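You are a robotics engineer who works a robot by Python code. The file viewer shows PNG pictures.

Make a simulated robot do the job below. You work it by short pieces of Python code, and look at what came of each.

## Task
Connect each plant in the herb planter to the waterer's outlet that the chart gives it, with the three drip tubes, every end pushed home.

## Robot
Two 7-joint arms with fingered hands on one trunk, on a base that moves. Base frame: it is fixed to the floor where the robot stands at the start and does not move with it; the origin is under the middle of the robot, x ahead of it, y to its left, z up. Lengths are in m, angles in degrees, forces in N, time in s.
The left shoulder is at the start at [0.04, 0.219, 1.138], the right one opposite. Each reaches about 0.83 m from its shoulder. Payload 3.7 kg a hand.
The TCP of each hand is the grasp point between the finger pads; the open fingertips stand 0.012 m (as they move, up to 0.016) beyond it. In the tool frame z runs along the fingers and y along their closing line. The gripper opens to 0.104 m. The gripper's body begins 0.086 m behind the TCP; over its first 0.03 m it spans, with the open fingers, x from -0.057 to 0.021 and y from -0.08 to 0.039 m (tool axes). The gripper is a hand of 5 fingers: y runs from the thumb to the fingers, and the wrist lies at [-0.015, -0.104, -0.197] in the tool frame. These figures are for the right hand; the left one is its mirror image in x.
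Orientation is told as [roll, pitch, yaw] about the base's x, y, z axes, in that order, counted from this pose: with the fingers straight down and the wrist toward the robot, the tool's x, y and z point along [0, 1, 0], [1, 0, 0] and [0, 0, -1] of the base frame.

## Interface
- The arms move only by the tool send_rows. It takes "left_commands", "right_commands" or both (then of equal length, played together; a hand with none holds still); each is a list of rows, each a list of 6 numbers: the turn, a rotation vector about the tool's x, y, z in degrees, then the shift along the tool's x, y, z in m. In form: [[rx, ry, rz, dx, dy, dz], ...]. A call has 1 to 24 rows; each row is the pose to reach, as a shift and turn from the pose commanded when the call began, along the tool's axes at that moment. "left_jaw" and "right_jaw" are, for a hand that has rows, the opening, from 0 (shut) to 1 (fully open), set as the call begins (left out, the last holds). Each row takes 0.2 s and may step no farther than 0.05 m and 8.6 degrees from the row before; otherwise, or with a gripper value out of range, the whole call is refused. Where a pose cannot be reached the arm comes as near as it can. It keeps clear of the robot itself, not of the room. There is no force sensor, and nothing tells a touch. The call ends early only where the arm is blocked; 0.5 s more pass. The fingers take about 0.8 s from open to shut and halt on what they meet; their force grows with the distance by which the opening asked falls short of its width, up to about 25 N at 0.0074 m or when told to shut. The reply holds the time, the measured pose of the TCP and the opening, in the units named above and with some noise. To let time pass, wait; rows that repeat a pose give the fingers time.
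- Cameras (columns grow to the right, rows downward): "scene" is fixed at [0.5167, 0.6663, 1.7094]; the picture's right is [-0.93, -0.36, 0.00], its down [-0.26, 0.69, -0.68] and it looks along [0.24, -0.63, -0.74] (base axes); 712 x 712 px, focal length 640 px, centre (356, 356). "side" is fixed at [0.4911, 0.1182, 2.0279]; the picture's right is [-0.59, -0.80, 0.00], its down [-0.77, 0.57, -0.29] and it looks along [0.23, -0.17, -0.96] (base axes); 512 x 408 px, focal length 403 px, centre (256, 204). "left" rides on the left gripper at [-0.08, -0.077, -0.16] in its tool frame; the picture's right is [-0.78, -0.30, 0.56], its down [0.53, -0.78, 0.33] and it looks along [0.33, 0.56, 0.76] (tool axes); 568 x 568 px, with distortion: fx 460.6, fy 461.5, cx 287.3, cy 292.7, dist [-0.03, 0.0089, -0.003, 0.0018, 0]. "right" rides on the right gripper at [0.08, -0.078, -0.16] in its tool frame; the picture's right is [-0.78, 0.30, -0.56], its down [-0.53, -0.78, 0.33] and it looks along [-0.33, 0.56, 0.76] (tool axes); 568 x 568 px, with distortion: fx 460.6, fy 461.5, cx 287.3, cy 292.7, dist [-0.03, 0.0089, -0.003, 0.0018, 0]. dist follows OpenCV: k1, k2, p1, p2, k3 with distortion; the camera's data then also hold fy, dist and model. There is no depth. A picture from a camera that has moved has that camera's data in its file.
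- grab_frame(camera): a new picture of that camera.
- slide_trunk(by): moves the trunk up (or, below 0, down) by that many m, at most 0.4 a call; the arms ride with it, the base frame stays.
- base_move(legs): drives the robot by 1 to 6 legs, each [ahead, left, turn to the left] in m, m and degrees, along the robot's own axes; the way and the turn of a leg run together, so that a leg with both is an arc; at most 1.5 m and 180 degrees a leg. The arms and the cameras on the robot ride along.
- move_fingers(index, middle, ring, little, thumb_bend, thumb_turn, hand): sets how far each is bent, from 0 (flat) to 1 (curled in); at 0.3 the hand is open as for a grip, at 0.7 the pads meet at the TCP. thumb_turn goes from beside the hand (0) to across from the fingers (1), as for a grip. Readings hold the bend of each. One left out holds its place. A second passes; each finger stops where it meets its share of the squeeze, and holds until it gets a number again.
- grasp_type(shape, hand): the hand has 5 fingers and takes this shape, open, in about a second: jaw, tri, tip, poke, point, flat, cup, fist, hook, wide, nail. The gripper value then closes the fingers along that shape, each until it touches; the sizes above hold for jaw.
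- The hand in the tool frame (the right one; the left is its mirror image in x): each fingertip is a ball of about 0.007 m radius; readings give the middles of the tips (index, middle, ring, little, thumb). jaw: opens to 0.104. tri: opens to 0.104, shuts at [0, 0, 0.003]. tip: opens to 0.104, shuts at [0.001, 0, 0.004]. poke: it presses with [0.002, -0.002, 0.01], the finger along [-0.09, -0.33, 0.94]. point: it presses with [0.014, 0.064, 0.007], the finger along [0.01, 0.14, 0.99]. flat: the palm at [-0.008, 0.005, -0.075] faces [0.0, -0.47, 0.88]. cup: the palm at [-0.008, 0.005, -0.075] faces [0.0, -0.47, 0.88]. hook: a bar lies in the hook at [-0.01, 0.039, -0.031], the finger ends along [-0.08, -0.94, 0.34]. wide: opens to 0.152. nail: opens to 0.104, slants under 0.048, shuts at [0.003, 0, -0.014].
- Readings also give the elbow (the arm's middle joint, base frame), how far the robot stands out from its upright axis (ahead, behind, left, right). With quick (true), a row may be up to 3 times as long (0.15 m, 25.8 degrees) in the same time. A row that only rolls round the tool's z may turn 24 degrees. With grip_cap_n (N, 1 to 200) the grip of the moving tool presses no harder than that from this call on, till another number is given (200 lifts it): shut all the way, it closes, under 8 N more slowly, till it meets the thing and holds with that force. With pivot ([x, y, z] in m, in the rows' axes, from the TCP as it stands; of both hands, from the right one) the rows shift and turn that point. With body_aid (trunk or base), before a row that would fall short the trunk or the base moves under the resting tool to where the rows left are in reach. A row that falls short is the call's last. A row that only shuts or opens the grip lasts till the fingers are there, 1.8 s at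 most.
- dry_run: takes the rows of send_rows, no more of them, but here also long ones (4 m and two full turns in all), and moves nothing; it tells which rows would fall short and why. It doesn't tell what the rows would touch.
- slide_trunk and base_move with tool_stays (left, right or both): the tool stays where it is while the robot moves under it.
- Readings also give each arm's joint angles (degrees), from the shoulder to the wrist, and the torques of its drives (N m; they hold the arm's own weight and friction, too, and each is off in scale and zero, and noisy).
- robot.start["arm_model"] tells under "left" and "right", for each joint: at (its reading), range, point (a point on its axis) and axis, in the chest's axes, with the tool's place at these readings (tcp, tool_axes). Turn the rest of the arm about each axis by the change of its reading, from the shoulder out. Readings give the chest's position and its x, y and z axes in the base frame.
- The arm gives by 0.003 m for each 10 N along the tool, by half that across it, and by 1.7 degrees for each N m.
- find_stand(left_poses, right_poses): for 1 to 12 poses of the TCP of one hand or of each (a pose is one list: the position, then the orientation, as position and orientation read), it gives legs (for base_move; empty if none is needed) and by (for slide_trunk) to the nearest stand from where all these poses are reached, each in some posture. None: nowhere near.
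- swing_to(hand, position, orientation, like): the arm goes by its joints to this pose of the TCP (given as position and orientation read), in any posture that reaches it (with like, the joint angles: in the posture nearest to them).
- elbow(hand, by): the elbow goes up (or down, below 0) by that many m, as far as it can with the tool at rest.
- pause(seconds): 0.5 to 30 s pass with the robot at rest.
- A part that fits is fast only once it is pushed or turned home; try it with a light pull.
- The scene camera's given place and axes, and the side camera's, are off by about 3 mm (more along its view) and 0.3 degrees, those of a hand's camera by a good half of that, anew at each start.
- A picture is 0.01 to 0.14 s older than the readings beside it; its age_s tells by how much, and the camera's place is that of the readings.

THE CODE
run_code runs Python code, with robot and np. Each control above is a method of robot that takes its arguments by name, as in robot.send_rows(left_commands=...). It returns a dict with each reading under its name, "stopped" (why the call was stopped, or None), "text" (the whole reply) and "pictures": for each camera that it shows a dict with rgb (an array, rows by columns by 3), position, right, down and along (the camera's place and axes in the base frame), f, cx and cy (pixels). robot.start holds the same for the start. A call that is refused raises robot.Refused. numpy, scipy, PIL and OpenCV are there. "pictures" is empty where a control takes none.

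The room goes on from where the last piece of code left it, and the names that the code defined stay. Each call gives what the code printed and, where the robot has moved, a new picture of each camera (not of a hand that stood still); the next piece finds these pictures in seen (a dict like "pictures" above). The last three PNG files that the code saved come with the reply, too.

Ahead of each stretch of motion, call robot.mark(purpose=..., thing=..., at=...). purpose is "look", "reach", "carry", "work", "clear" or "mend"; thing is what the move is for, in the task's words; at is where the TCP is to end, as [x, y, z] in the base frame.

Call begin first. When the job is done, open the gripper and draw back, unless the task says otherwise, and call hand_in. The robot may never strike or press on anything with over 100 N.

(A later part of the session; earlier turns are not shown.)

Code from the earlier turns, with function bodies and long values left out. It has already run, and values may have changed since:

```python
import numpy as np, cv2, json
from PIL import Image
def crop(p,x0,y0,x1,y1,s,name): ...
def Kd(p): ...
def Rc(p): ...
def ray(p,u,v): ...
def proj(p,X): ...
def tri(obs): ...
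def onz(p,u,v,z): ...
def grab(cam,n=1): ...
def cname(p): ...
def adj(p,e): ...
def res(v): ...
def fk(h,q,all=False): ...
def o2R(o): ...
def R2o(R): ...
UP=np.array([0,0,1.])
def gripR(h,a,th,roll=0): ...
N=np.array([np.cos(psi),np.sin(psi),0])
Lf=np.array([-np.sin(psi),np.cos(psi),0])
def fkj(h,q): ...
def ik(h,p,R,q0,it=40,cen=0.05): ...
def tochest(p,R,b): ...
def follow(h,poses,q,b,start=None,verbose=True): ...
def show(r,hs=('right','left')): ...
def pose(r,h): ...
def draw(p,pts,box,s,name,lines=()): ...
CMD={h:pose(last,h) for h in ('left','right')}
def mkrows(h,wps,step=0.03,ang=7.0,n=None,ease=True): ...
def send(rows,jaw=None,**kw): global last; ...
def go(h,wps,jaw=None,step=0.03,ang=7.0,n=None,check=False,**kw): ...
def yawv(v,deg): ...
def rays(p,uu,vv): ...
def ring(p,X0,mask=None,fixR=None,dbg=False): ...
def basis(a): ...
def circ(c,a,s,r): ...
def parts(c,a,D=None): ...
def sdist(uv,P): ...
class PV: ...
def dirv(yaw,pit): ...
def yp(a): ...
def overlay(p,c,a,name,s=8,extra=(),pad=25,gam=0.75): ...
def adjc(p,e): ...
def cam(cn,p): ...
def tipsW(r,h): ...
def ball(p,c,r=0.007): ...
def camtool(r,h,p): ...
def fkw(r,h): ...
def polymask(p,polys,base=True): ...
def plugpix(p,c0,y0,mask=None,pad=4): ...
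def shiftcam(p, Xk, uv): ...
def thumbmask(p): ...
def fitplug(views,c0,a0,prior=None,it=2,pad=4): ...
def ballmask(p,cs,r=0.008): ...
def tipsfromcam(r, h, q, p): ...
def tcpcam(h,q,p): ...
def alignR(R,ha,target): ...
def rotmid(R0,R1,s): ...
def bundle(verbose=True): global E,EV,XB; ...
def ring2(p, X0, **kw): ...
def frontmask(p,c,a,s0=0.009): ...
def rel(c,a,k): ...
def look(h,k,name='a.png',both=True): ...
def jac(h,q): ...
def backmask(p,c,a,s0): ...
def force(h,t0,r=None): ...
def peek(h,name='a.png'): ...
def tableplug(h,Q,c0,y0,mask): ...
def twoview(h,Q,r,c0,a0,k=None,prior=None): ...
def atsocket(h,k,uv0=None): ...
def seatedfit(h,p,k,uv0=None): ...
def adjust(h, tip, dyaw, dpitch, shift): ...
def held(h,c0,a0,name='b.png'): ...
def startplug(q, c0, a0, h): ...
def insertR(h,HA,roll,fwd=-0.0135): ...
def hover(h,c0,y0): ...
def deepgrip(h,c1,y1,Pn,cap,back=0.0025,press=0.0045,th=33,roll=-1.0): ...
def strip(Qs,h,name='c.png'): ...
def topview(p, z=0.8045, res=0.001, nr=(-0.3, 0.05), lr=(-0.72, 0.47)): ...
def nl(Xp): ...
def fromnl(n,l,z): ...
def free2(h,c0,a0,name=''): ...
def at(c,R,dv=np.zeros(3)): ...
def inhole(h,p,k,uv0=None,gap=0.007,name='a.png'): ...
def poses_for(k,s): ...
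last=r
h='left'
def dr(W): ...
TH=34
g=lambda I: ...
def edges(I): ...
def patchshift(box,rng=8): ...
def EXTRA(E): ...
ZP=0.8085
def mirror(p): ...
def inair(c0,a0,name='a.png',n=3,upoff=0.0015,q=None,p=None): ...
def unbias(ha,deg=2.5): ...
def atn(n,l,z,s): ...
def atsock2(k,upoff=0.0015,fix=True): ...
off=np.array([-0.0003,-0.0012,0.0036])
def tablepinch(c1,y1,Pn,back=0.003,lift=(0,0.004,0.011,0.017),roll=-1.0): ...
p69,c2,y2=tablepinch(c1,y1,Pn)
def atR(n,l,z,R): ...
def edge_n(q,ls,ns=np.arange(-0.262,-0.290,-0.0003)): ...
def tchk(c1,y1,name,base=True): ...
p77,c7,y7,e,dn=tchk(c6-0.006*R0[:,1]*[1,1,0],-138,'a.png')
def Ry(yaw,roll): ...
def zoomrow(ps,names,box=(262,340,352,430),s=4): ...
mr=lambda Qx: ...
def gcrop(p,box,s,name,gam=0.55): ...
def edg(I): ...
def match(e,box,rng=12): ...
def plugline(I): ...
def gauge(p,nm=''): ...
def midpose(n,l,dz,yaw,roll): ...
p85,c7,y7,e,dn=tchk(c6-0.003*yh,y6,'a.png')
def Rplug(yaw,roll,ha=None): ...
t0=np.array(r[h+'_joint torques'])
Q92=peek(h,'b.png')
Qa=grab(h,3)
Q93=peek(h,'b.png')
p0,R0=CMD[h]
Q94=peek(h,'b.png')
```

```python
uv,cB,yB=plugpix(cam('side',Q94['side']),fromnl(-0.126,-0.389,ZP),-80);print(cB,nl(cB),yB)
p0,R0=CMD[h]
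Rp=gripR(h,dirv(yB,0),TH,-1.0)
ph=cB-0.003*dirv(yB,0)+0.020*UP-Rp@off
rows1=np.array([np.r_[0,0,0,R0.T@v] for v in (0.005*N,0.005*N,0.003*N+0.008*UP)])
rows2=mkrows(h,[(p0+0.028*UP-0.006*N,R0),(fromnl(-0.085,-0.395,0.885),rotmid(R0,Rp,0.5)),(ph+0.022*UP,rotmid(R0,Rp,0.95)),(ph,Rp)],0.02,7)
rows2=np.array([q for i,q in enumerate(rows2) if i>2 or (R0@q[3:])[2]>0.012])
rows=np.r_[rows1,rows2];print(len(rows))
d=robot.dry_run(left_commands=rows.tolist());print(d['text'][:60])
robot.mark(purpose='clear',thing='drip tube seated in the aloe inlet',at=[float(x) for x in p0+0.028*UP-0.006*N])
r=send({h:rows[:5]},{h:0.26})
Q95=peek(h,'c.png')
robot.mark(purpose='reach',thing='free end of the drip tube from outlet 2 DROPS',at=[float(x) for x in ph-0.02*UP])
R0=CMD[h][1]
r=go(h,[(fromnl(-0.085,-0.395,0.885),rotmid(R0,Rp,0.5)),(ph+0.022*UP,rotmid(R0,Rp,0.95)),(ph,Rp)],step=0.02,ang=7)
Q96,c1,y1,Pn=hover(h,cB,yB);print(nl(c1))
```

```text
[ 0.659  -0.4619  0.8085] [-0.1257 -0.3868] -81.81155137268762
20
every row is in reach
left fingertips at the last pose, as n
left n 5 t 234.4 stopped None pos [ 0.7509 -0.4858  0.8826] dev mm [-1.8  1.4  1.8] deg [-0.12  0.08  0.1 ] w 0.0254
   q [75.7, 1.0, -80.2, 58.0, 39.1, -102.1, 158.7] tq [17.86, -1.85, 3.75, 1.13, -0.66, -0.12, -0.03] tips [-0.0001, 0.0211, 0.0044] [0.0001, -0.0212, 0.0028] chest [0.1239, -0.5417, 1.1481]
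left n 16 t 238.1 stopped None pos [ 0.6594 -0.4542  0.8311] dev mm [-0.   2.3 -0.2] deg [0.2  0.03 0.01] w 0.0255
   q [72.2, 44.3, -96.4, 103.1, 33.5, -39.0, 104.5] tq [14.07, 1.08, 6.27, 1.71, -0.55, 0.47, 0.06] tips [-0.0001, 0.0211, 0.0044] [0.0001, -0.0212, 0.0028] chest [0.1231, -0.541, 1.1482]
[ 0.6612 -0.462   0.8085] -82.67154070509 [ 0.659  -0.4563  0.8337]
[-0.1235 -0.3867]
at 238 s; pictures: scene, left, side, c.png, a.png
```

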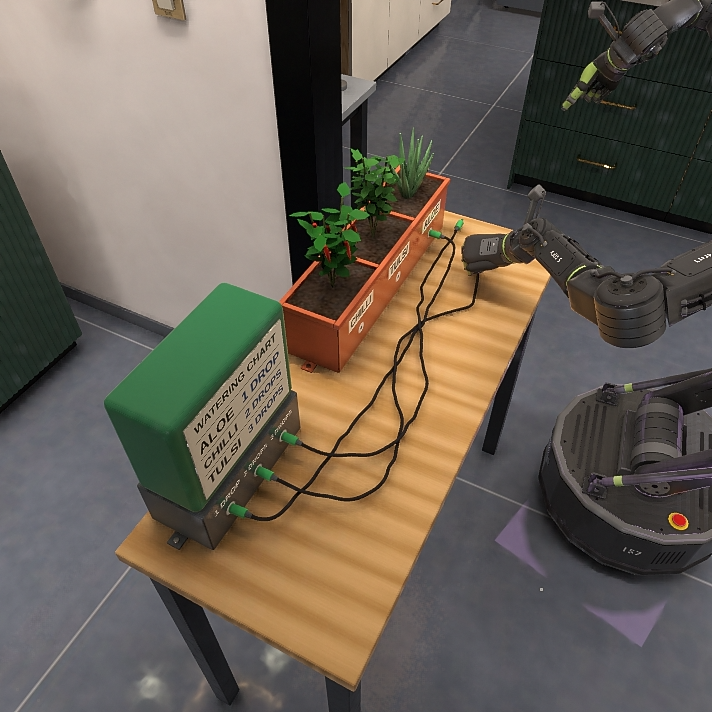

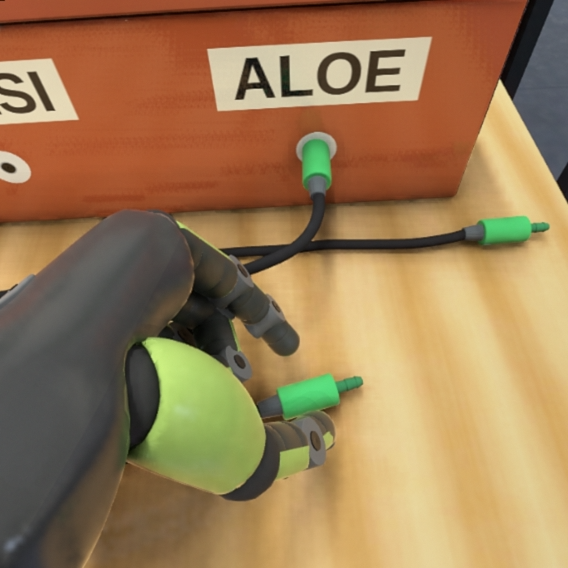

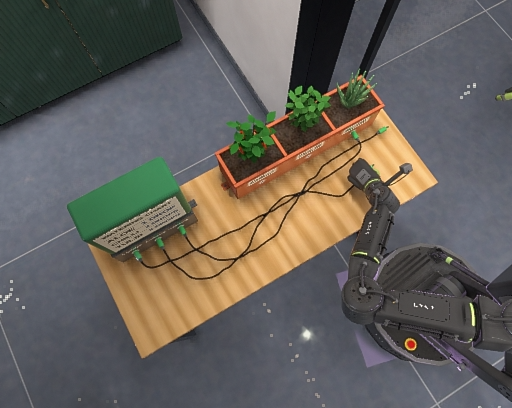

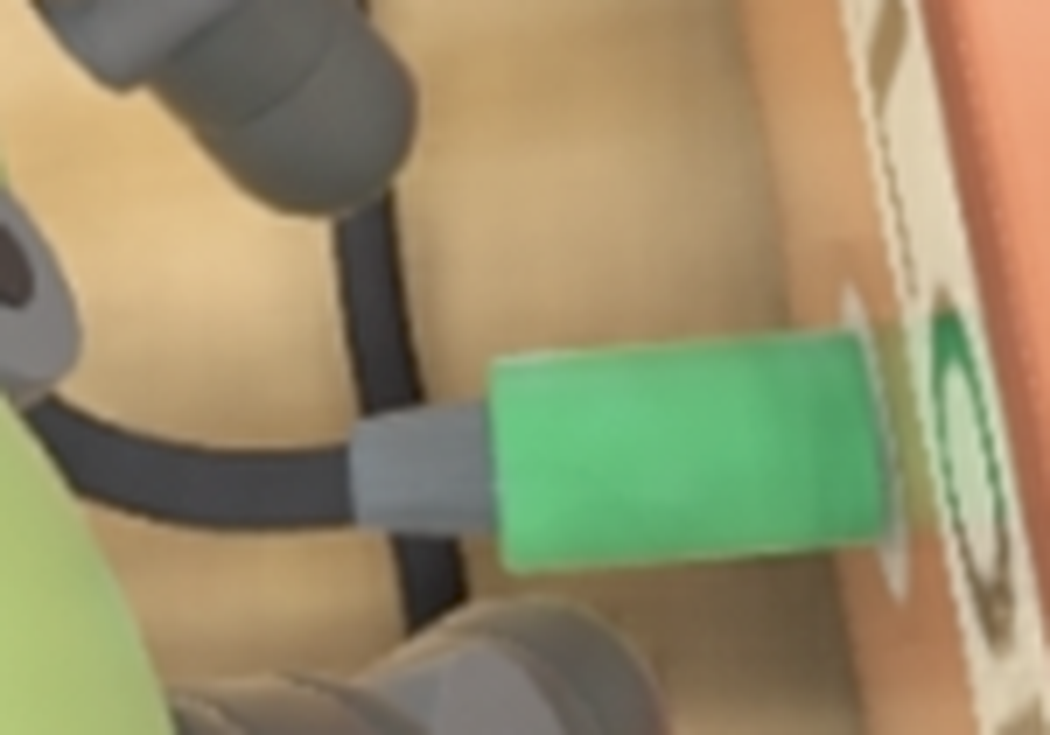

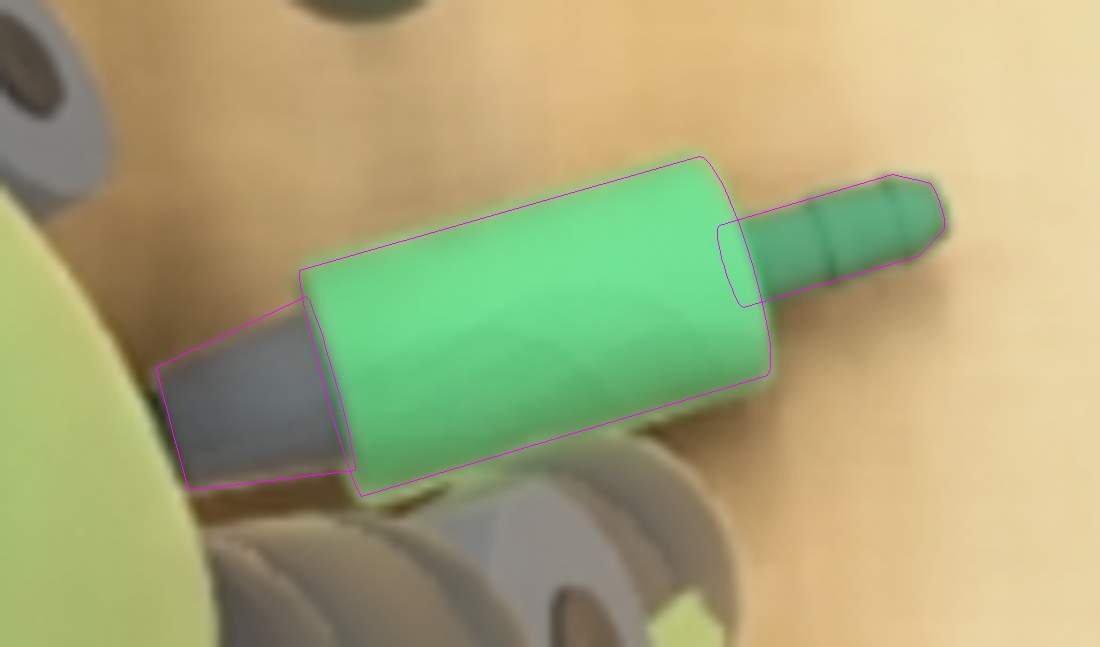

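```python
def lightpinch(c1,y1,Pn,back=0.002,cap=6):
    aC=dirv(y1,0);RC=gripR(h,aC,TH,-1.0)
    tg=c1-back*aC+0.0006*UP-RC@np.array([-0.0003,-0.0003,0.0036]);print((tg-Pn)*1000)
    p0,R0=CMD[h];dl=tg-Pn-0.001*UP;tq=np.array(last[h+'_joint torques'])
    r=go(h,[(p0+dl*[1,1,0.5],RC),(p0+dl,RC)],n=3);force(h,tq)
    r=send({h:np.zeros((1,6))},{h:0.0},grip_cap_n=cap);force(h,tq)
    p,c2,y2,e,dn=tchk(c1,y1,'b.png');gauge(p);return p,c2,y2
p97,c2,y2=lightpinch(c1,y1,Pn)
```

```text
[  2.0067  -1.422  -21.746 ]
left n 3 t 238.9 stopped None pos [ 0.6593 -0.457   0.8132] dev mm [-2.1  0.9  4.7] deg [-0.07 -0.21  0.17] w 0.0254
   q [71.1, 43.4, -97.9, 100.7, 31.3, -35.9, 105.5] tq [12.09, 0.51, 4.53, 0.82, -0.37, 0.2, -0.03] tips [-0.0001, 0.0211, 0.0044] [0.0001, -0.0212, 0.0028] chest [0.1231, -0.5407, 1.1445]
force n,l,up [ 2.5 -1.9 -5.9]
left n 1 t 239.6 stopped None pos [ 0.6604 -0.4573  0.8132] dev mm [-1.   0.6  4.7] deg [-0.15 -0.42 -0.03] w 0.006
   q [71.1, 43.4, -97.8, 100.6, 31.2, -35.8, 105.6] tq [12.02, 1.0, 3.89, 1.93, -0.05, 0.09, -0.1] tips [-0.0012, 0.0135, 0.004] [0.0001, -0.0138, 0.0038] chest [0.1233, -0.5408, 1.1445]
force n,l,up [-3.1  0.4 -3.4]
[ 0.6621 -0.4615  0.8085] [-0.1226 -0.3861] -83.61106645649835 tips [-1.4 12.4  3. ] [ -2.1 -15.    2.7]
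mid rel plug (axial,y,out-of-hand up) [-1.8 -1.3  2.9]
           thumb [2.25 2.25] 0.80 slope -0.27 s_t -8.2
at 240 s; pictures: scene, left, side, b.png
```

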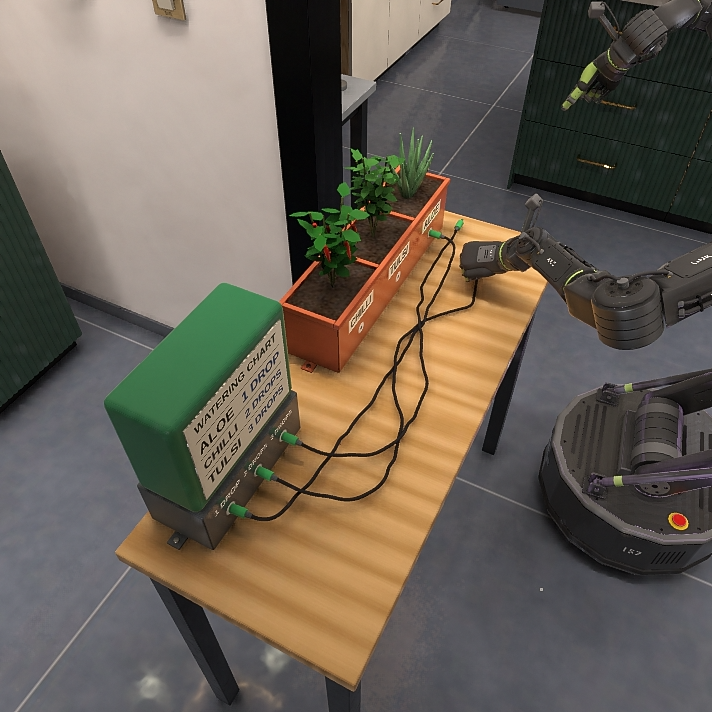

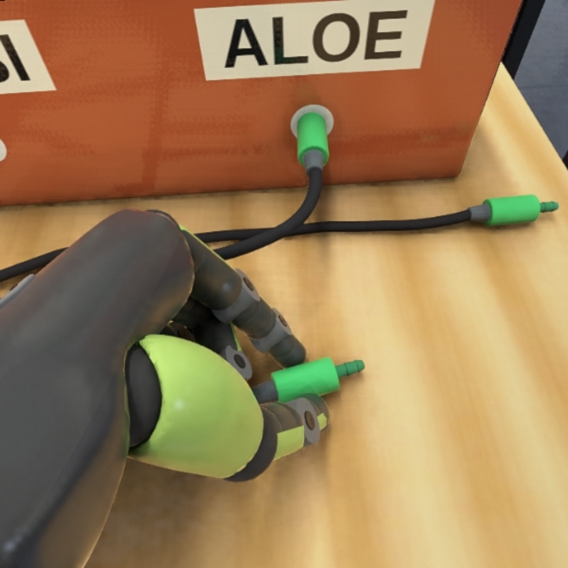

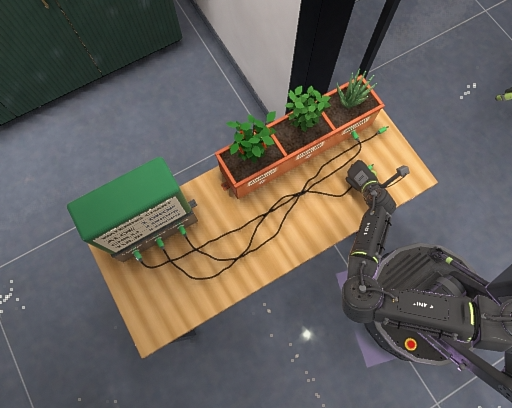

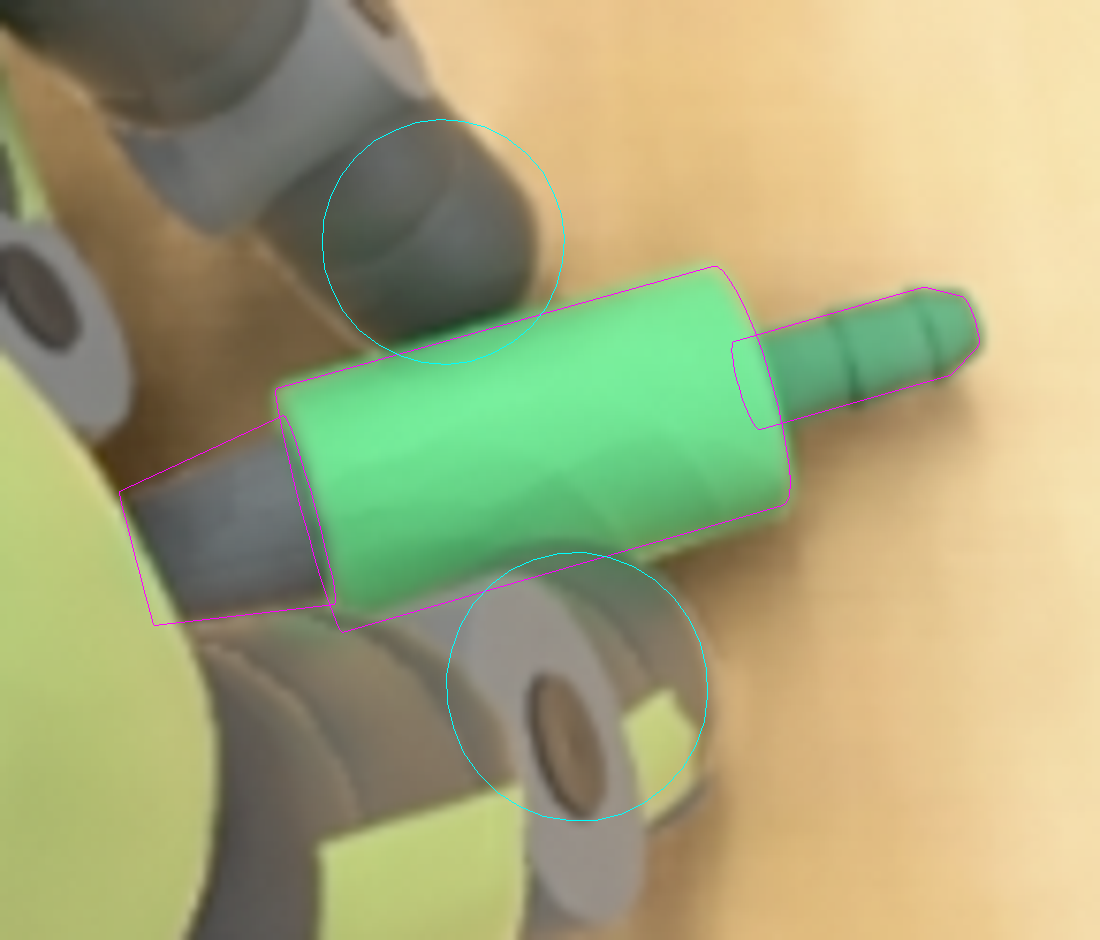

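```python
p0,R0=CMD[h];q=cam(h,p97);Pn,Rn=tcpcam(h,q,p97);HC=Rn.T@(c2-Pn);print(HC*1000)
RE=gripR(h,dirv(-111,0),TH,-1.0)
W=[(p0+0.006*UP,R0),atR(-0.17,-0.388,ZP+0.002,rotmid(R0,RE,0.45)),atR(-0.235,-0.372,ZP+0.002,rotmid(R0,RE,0.9)),atR(-0.269,-0.36,ZP+0.0008,RE)]
robot.mark(purpose='carry',thing='end of the drip tube from outlet 2 DROPS, to the table edge to grip it round its middle',at=[float(x) for x in W[-1][0]])
rows=np.r_[[np.r_[0,0,0,R0.T@(0.003*UP)]],mkrows(h,W,0.016,5.5)];rows[1,3:]=R0.T@(0.006*UP);print(len(rows))
r=send({h:rows})
Pn,Rn=pose(r,h)
p98,hc,ha=inair(Pn+Rn@HC,Rn@np.array([-0.84,-0.05,0.54]));gauge(p98)
q=cam(h,p98);Pn,Rn=tcpcam(h,q,p98);c3,a3=Pn+Rn@hc,Rn@ha;print(nl(c3),c3[2])
Q98={k:grab(k,2) for k in ['scene','side']}
Image.fromarray(np.vstack([topview(cam(k,Q98[k]))[0] for k in ['side','scene']])).save('b.png')
```

```text
[-0.4122  1.1435  7.2578]
14
left n 14 t 243.6 stopped None pos [ 0.5191 -0.4125  0.8163] dev mm [-1.   2.6  1.2] deg [-0.02  0.22  0.  ] w 0.0086
   q [90.7, 58.6, -127.5, 116.0, 55.5, -10.0, 68.2] tq [12.32, -1.23, 4.58, 1.16, 0.03, 1.04, 0.0] tips [-0.0014, 0.0116, 0.0056] [0.0003, -0.0111, 0.0035] chest [0.1233, -0.5405, 1.1481]
plug [ 0.5181 -0.4171  0.8131] yaw -120.7 pitch 2.3 sd [0.03 0.04 0.05 0.2  0.44] tip [ 0.5046 -0.4398  0.8141]
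tips in plug frame (axial,left,up) mm [-1.4 11.9  1. ] [ -0.1 -10.9   2.1]
in hand [-0.2716 -0.3381  6.2144] [-0.8378 -0.1657  0.5202]
           thumb [-0.25 -0.25] 0.85 slope -0.15 s_t -3.3
[-0.2707 -0.3577] 0.8130518228146186
at 244 s; pictures: scene, left, side, a.png, b.png
```

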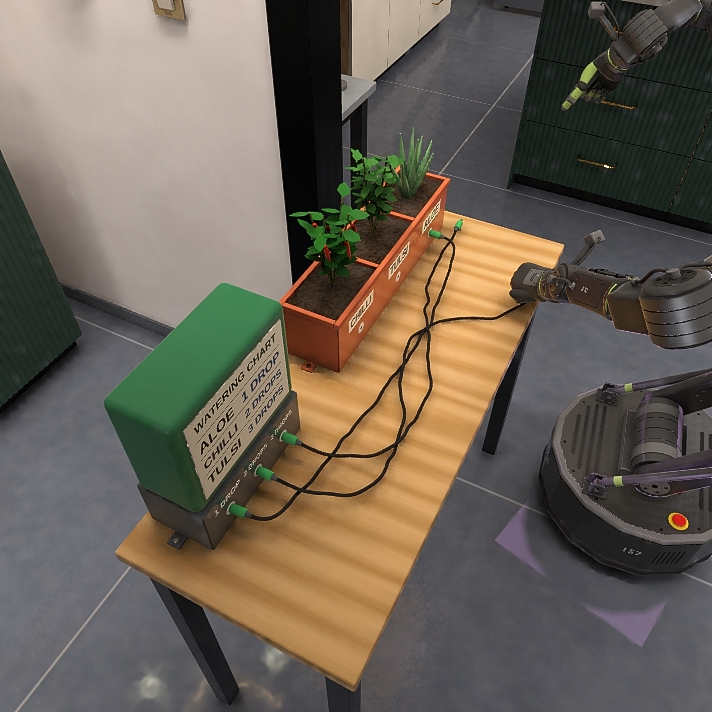

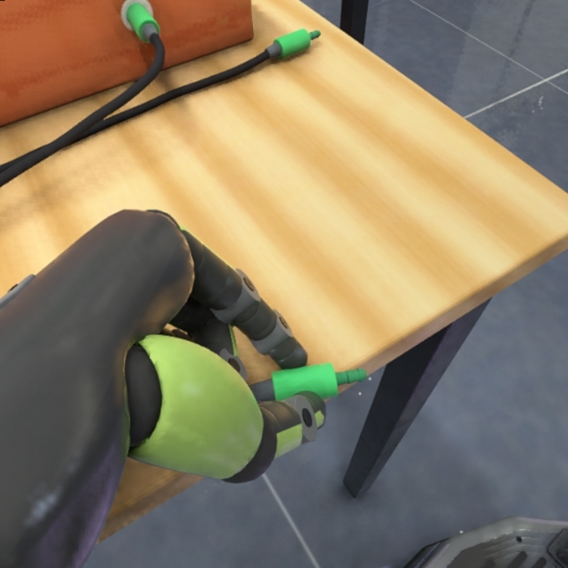

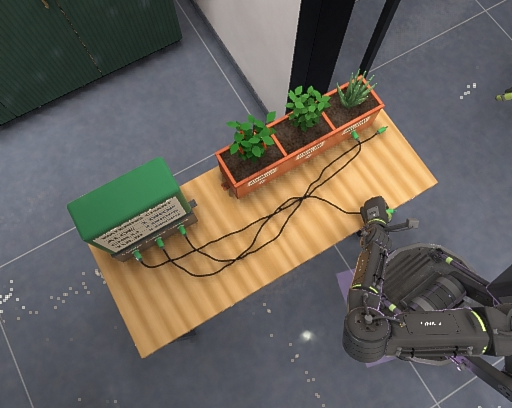

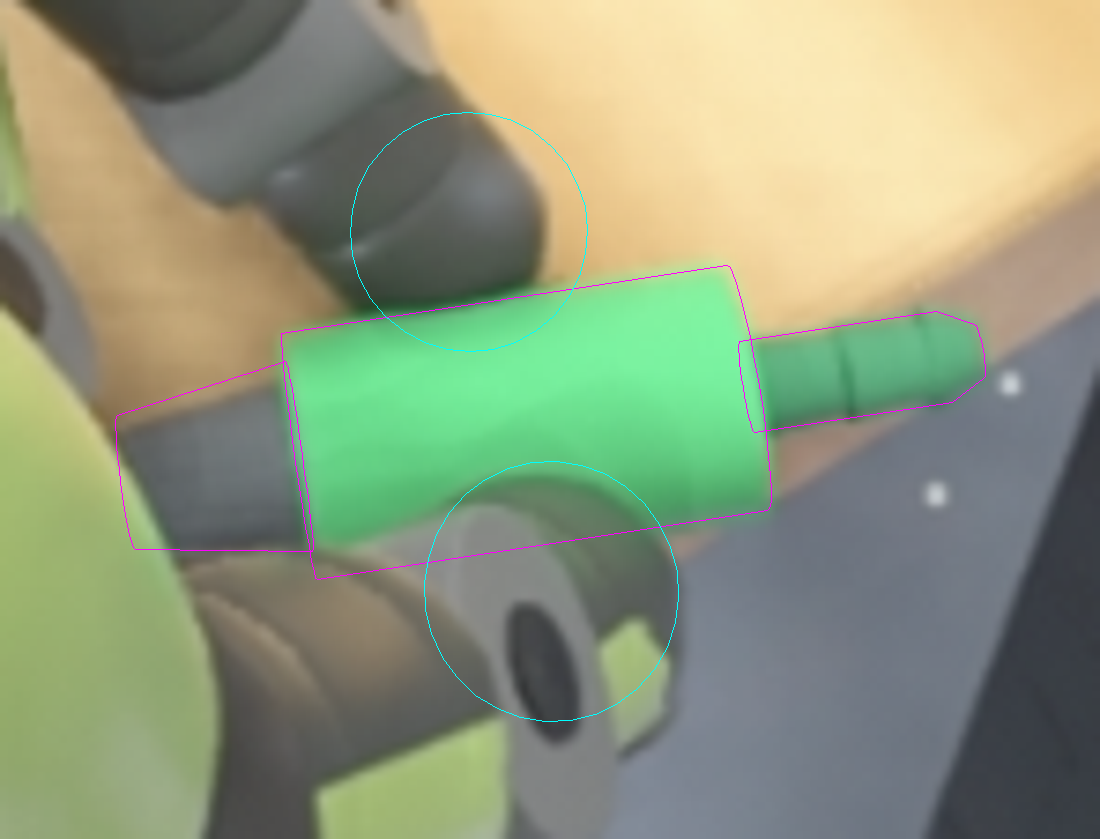

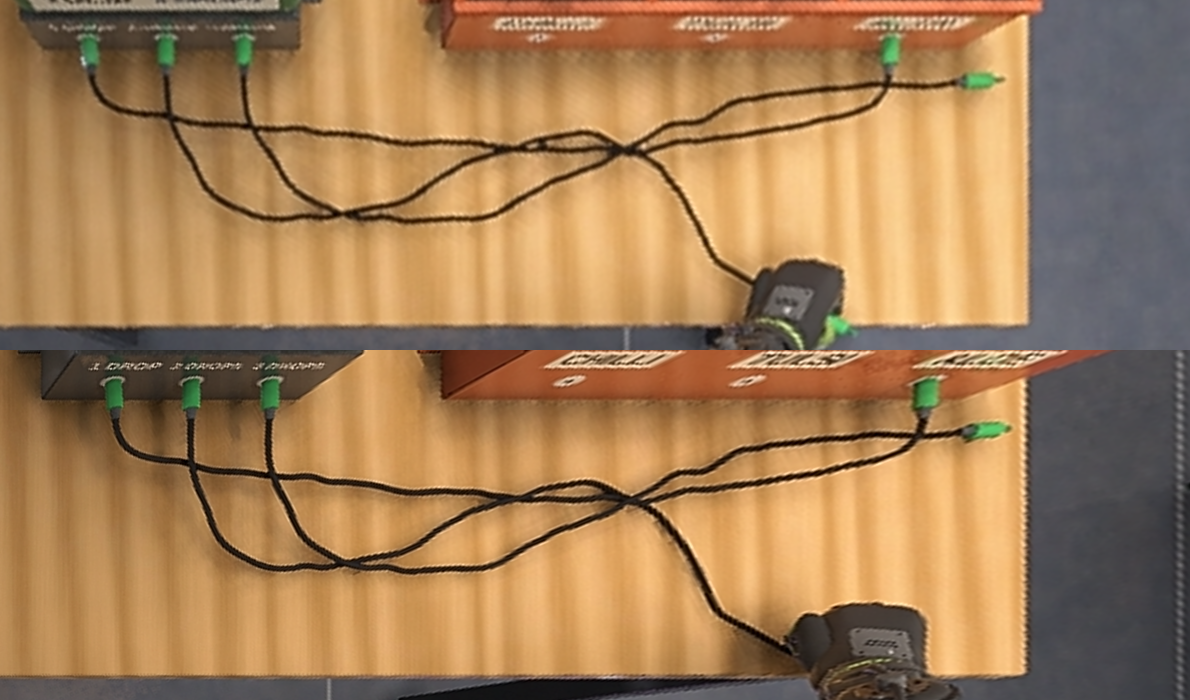

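```python
p0,R0=CMD[h];dv=p0-Pn;print(dv*1000)
pF,RF=midpose(-0.2712,-0.3475,-0.0003,-117,6.5)
tq=np.array(last[h+'_joint torques'])
W=[(pF+dv*[0.5,0.5,0]+0.0015*UP,rotmid(R0,RF,0.5)),(pF+dv*[0.5,0.5,0]-0.0052*UP,RF)]
rows=mkrows(h,W,n=4)
d=robot.dry_run(left_commands=rows.tolist());print(d['text'][:60])
r=send({h:rows},{h:0.0},grip_cap_n=1.5);force(h,tq)
p99,c7,y7,e,dn=tchk(fromnl(-0.2715,-0.349,ZP),-122,'a.png');gauge(p99)
Image.fromarray(np.vstack([zoomrow([p69,p99,p85,p77],['69 table','99 now','85 good','77 too deep'])])).save('b.png')
```

```text
[ 0.2823 -1.3013 -2.9396]
every row is in reach
left fingertips at the last pose, as n
left n 4 t 244.9 stopped None pos [ 0.5198 -0.4052  0.8106] dev mm [-0.4  0.6  4.8] deg [-0.27 -0.31  0.09] w 0.0079
   q [91.6, 58.5, -133.3, 112.4, 53.7, 2.9, 61.1] tq [7.96, -0.71, 2.83, 1.3, -0.19, 0.1, -0.13] tips [-0.0014, 0.0116, 0.0056] [-0.001, -0.0123, 0.0024] chest [0.1229, -0.5405, 1.1481]
force n,l,up [-1.8 -0.7 -5.8]
[ 0.518  -0.41    0.8085] [-0.2715 -0.3507] -125.46423964580076 tips [-1.4 12.8  0.7] [  0.1 -11.3   0.3]
mid rel plug (axial,y,out-of-hand up) [-0.6  0.9  0.4]
           thumb [ 1.   -2.25] 0.87 slope -0.15 s_t -1.7
at 245 s; pictures: scene, left, side, a.png, b.png
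```

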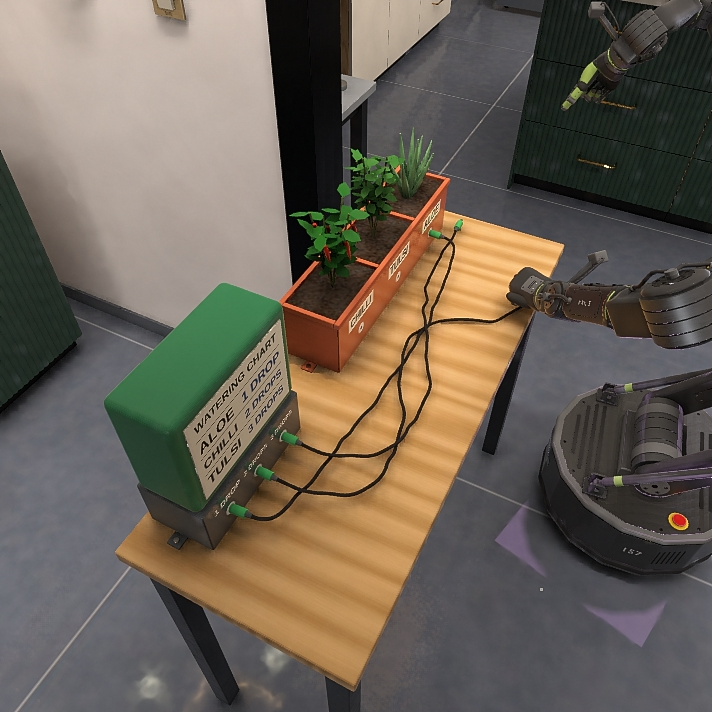

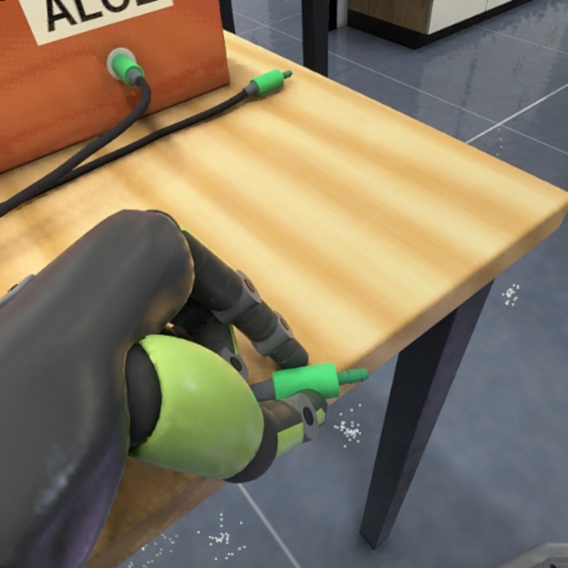

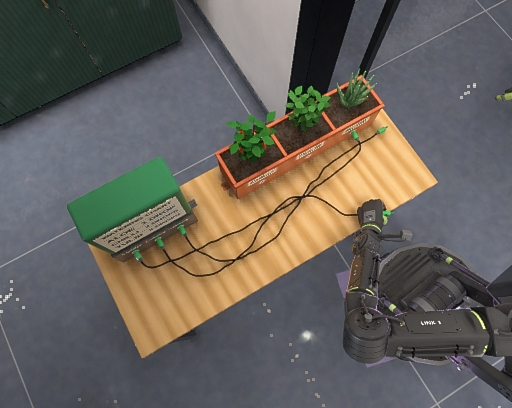

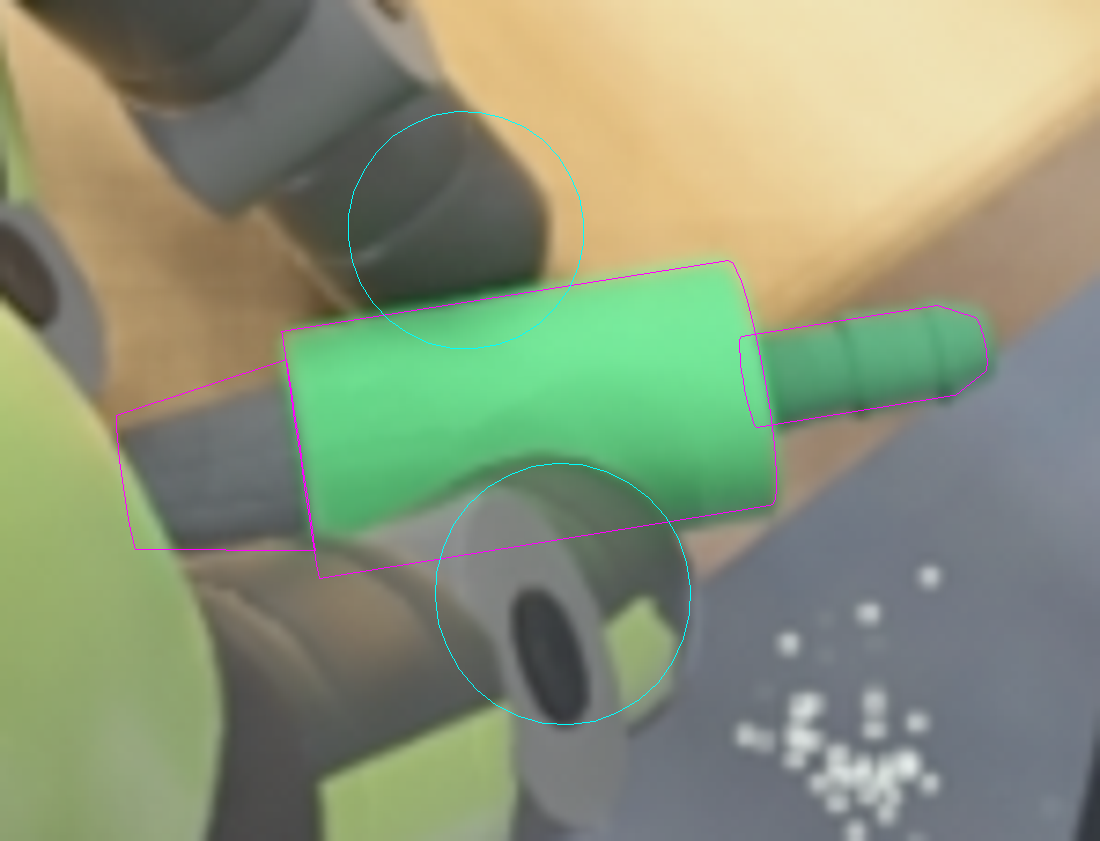

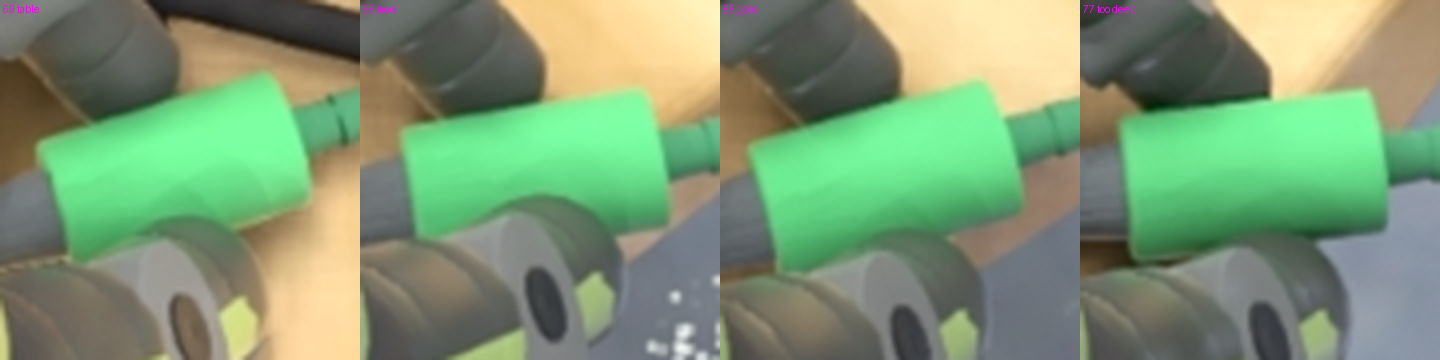

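```python
p0,R0=CMD[h];tq=np.array(last[h+'_joint torques'])
a7=dirv(y7,0)
r=go(h,[(p0+0.0018*UP-0.0015*a7,R0)],jaw=0.19,n=2);force(h,tq)
p100,c8,y8,e,dn=tchk(c7,y7,'a.png',base=False)
```

```text
left n 2 t 247.9 stopped None pos [ 0.5185 -0.4046  0.8085] dev mm [-2.6 -0.   0.9] deg [-0.22  0.    0.08] w 0.0151
   q [92.1, 58.5, -134.1, 112.4, 53.7, 3.2, 61.3] tq [10.85, -0.72, 3.77, 0.41, -0.1, 0.38, -0.05] tips [-0.0012, 0.0141, 0.0043] [-0.0007, -0.0167, 0.0027] chest [0.1228, -0.5417, 1.1473]
force n,l,up [1.9 1.5 3. ]
[ 0.5182 -0.4083  0.8085] [-0.2715 -0.349 ] -130.7861661237418 tips [-3.7 14.   1. ] [  2.3 -16.2  -1.6]
mid rel plug (axial,y,out-of-hand up) [-0.7 -0.9 -0.2]
at 248 s; pictures: scene, left, side, a.png
```

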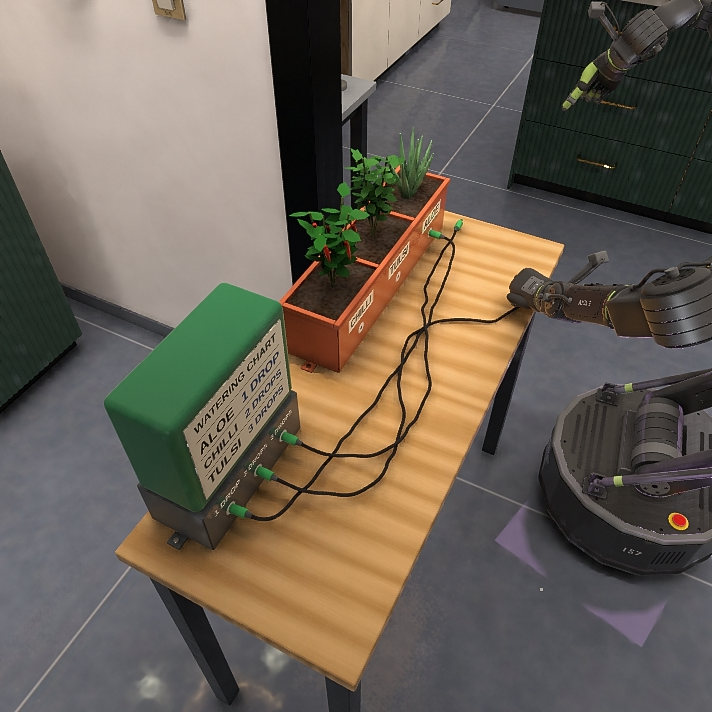

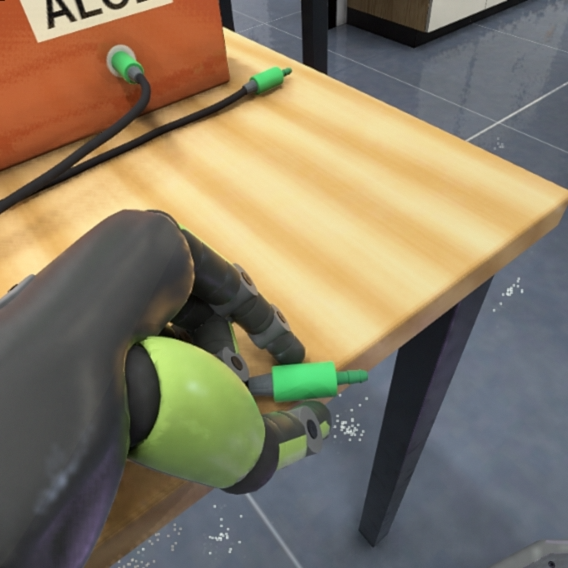

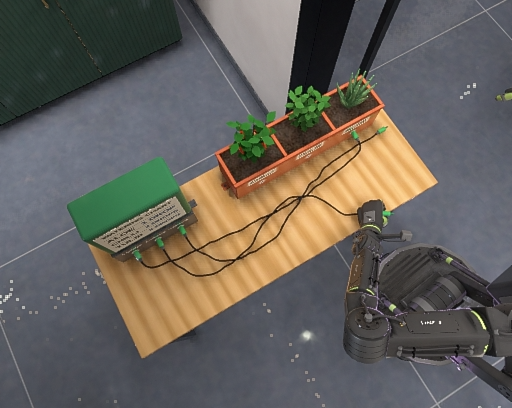

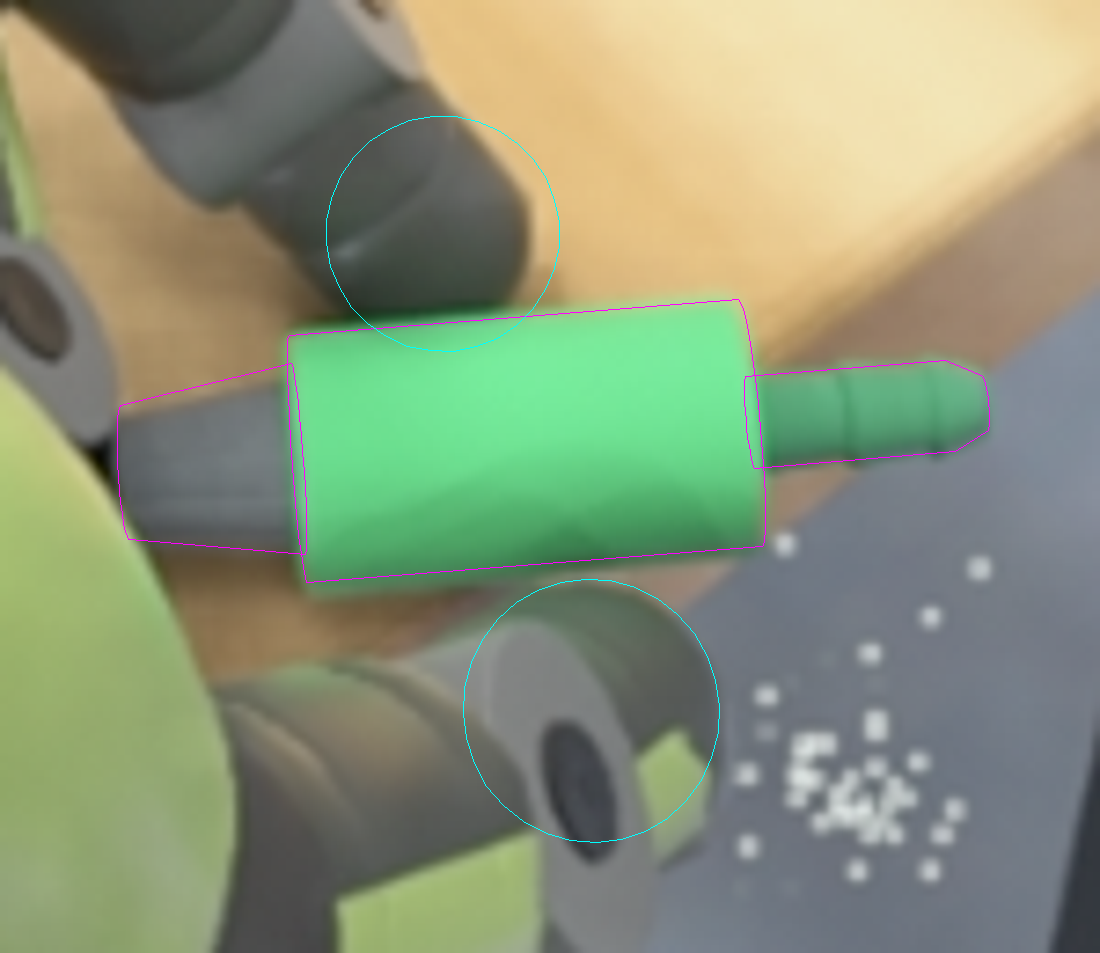

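```python
p0,R0=CMD[h];q=cam(h,p100);Pn,Rn=tcpcam(h,q,p100);dv=p0-Pn;print(dv*1000)
a8=dirv(y8,0);l8=np.cross(UP,a8)
RF=gripR(h,dirv(-127,0),TH,6.5)
mid=c8-0.0024*a8-0.0022*l8-0.0004*UP
pF=mid-RF@np.array([-0.0008,-0.0012,0.0035]);print((pF-Pn)*1000)
tq=np.array(last[h+'_joint torques'])
rows=mkrows(h,[(pF+dv-0.0006*UP,RF)],n=3)
d=robot.dry_run(left_commands=rows.tolist());print(d['text'][:60])
r=send({h:rows});force(h,tq)
r=send({h:np.zeros((1,6))},{h:0.0},grip_cap_n=1.5);force(h,tq)
p101,c7,y7,e,dn=tchk(c8-0.002*l8,y8,'a.png');gauge(p101)
Image.fromarray(np.vstack([zoomrow([p69,p101,p85,p77],['69 table','101 now','85 good','77 too deep'])])).save('b.png')
```

```text
[ 1.1119  0.5468 -3.0999]
[ 0.4249  1.5656 -0.0324]
every row is in reach
left fingertips at the last pose, as n
left n 3 t 249.1 stopped None pos [ 0.5212 -0.4018  0.8095] dev mm [-0.3  1.2  2.5] deg [-0.22  0.04 -0.02] w 0.0187
   q [100.3, 50.4, -145.8, 105.8, 32.0, 16.5, 83.2] tq [11.33, -1.6, 2.81, 0.84, -0.14, 0.49, -0.11] tips [-0.0002, 0.02, 0.0052] [-0.0011, -0.0174, 0.0024] chest [0.1225, -0.5403, 1.1488]
force n,l,up [-1.5  0.4 -0.2]
left n 1 t 250.1 stopped None pos [ 0.5211 -0.4021  0.8097] dev mm [-0.4  0.9  2.7] deg [-0.22  0.04 -0.02] w 0.0103
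   q [100.4, 50.4, -145.8, 105.8, 32.0, 16.4, 83.2] tq [10.84, -1.87, 2.7, 0.1, -0.11, 0.34, -0.05] tips [0.0002, 0.013, 0.005] [-0.0008, -0.014, 0.0027] chest [0.1224, -0.5404, 1.1487]
force n,l,up [-0.5  0.2 -0.6]
[ 0.5173 -0.4088  0.8085] [-0.2724 -0.3496] -131.79021547809333 tips [-4.8 12.1  1.1] [ -3.  -14.9   0.4]
mid rel plug (axial,y,out-of-hand up) [-3.9 -1.   0.9]
           thumb [1. 4.] 0.77 slope -0.16 s_t -12.3
at 250 s; pictures: scene, left, side, a.png, b.png
```

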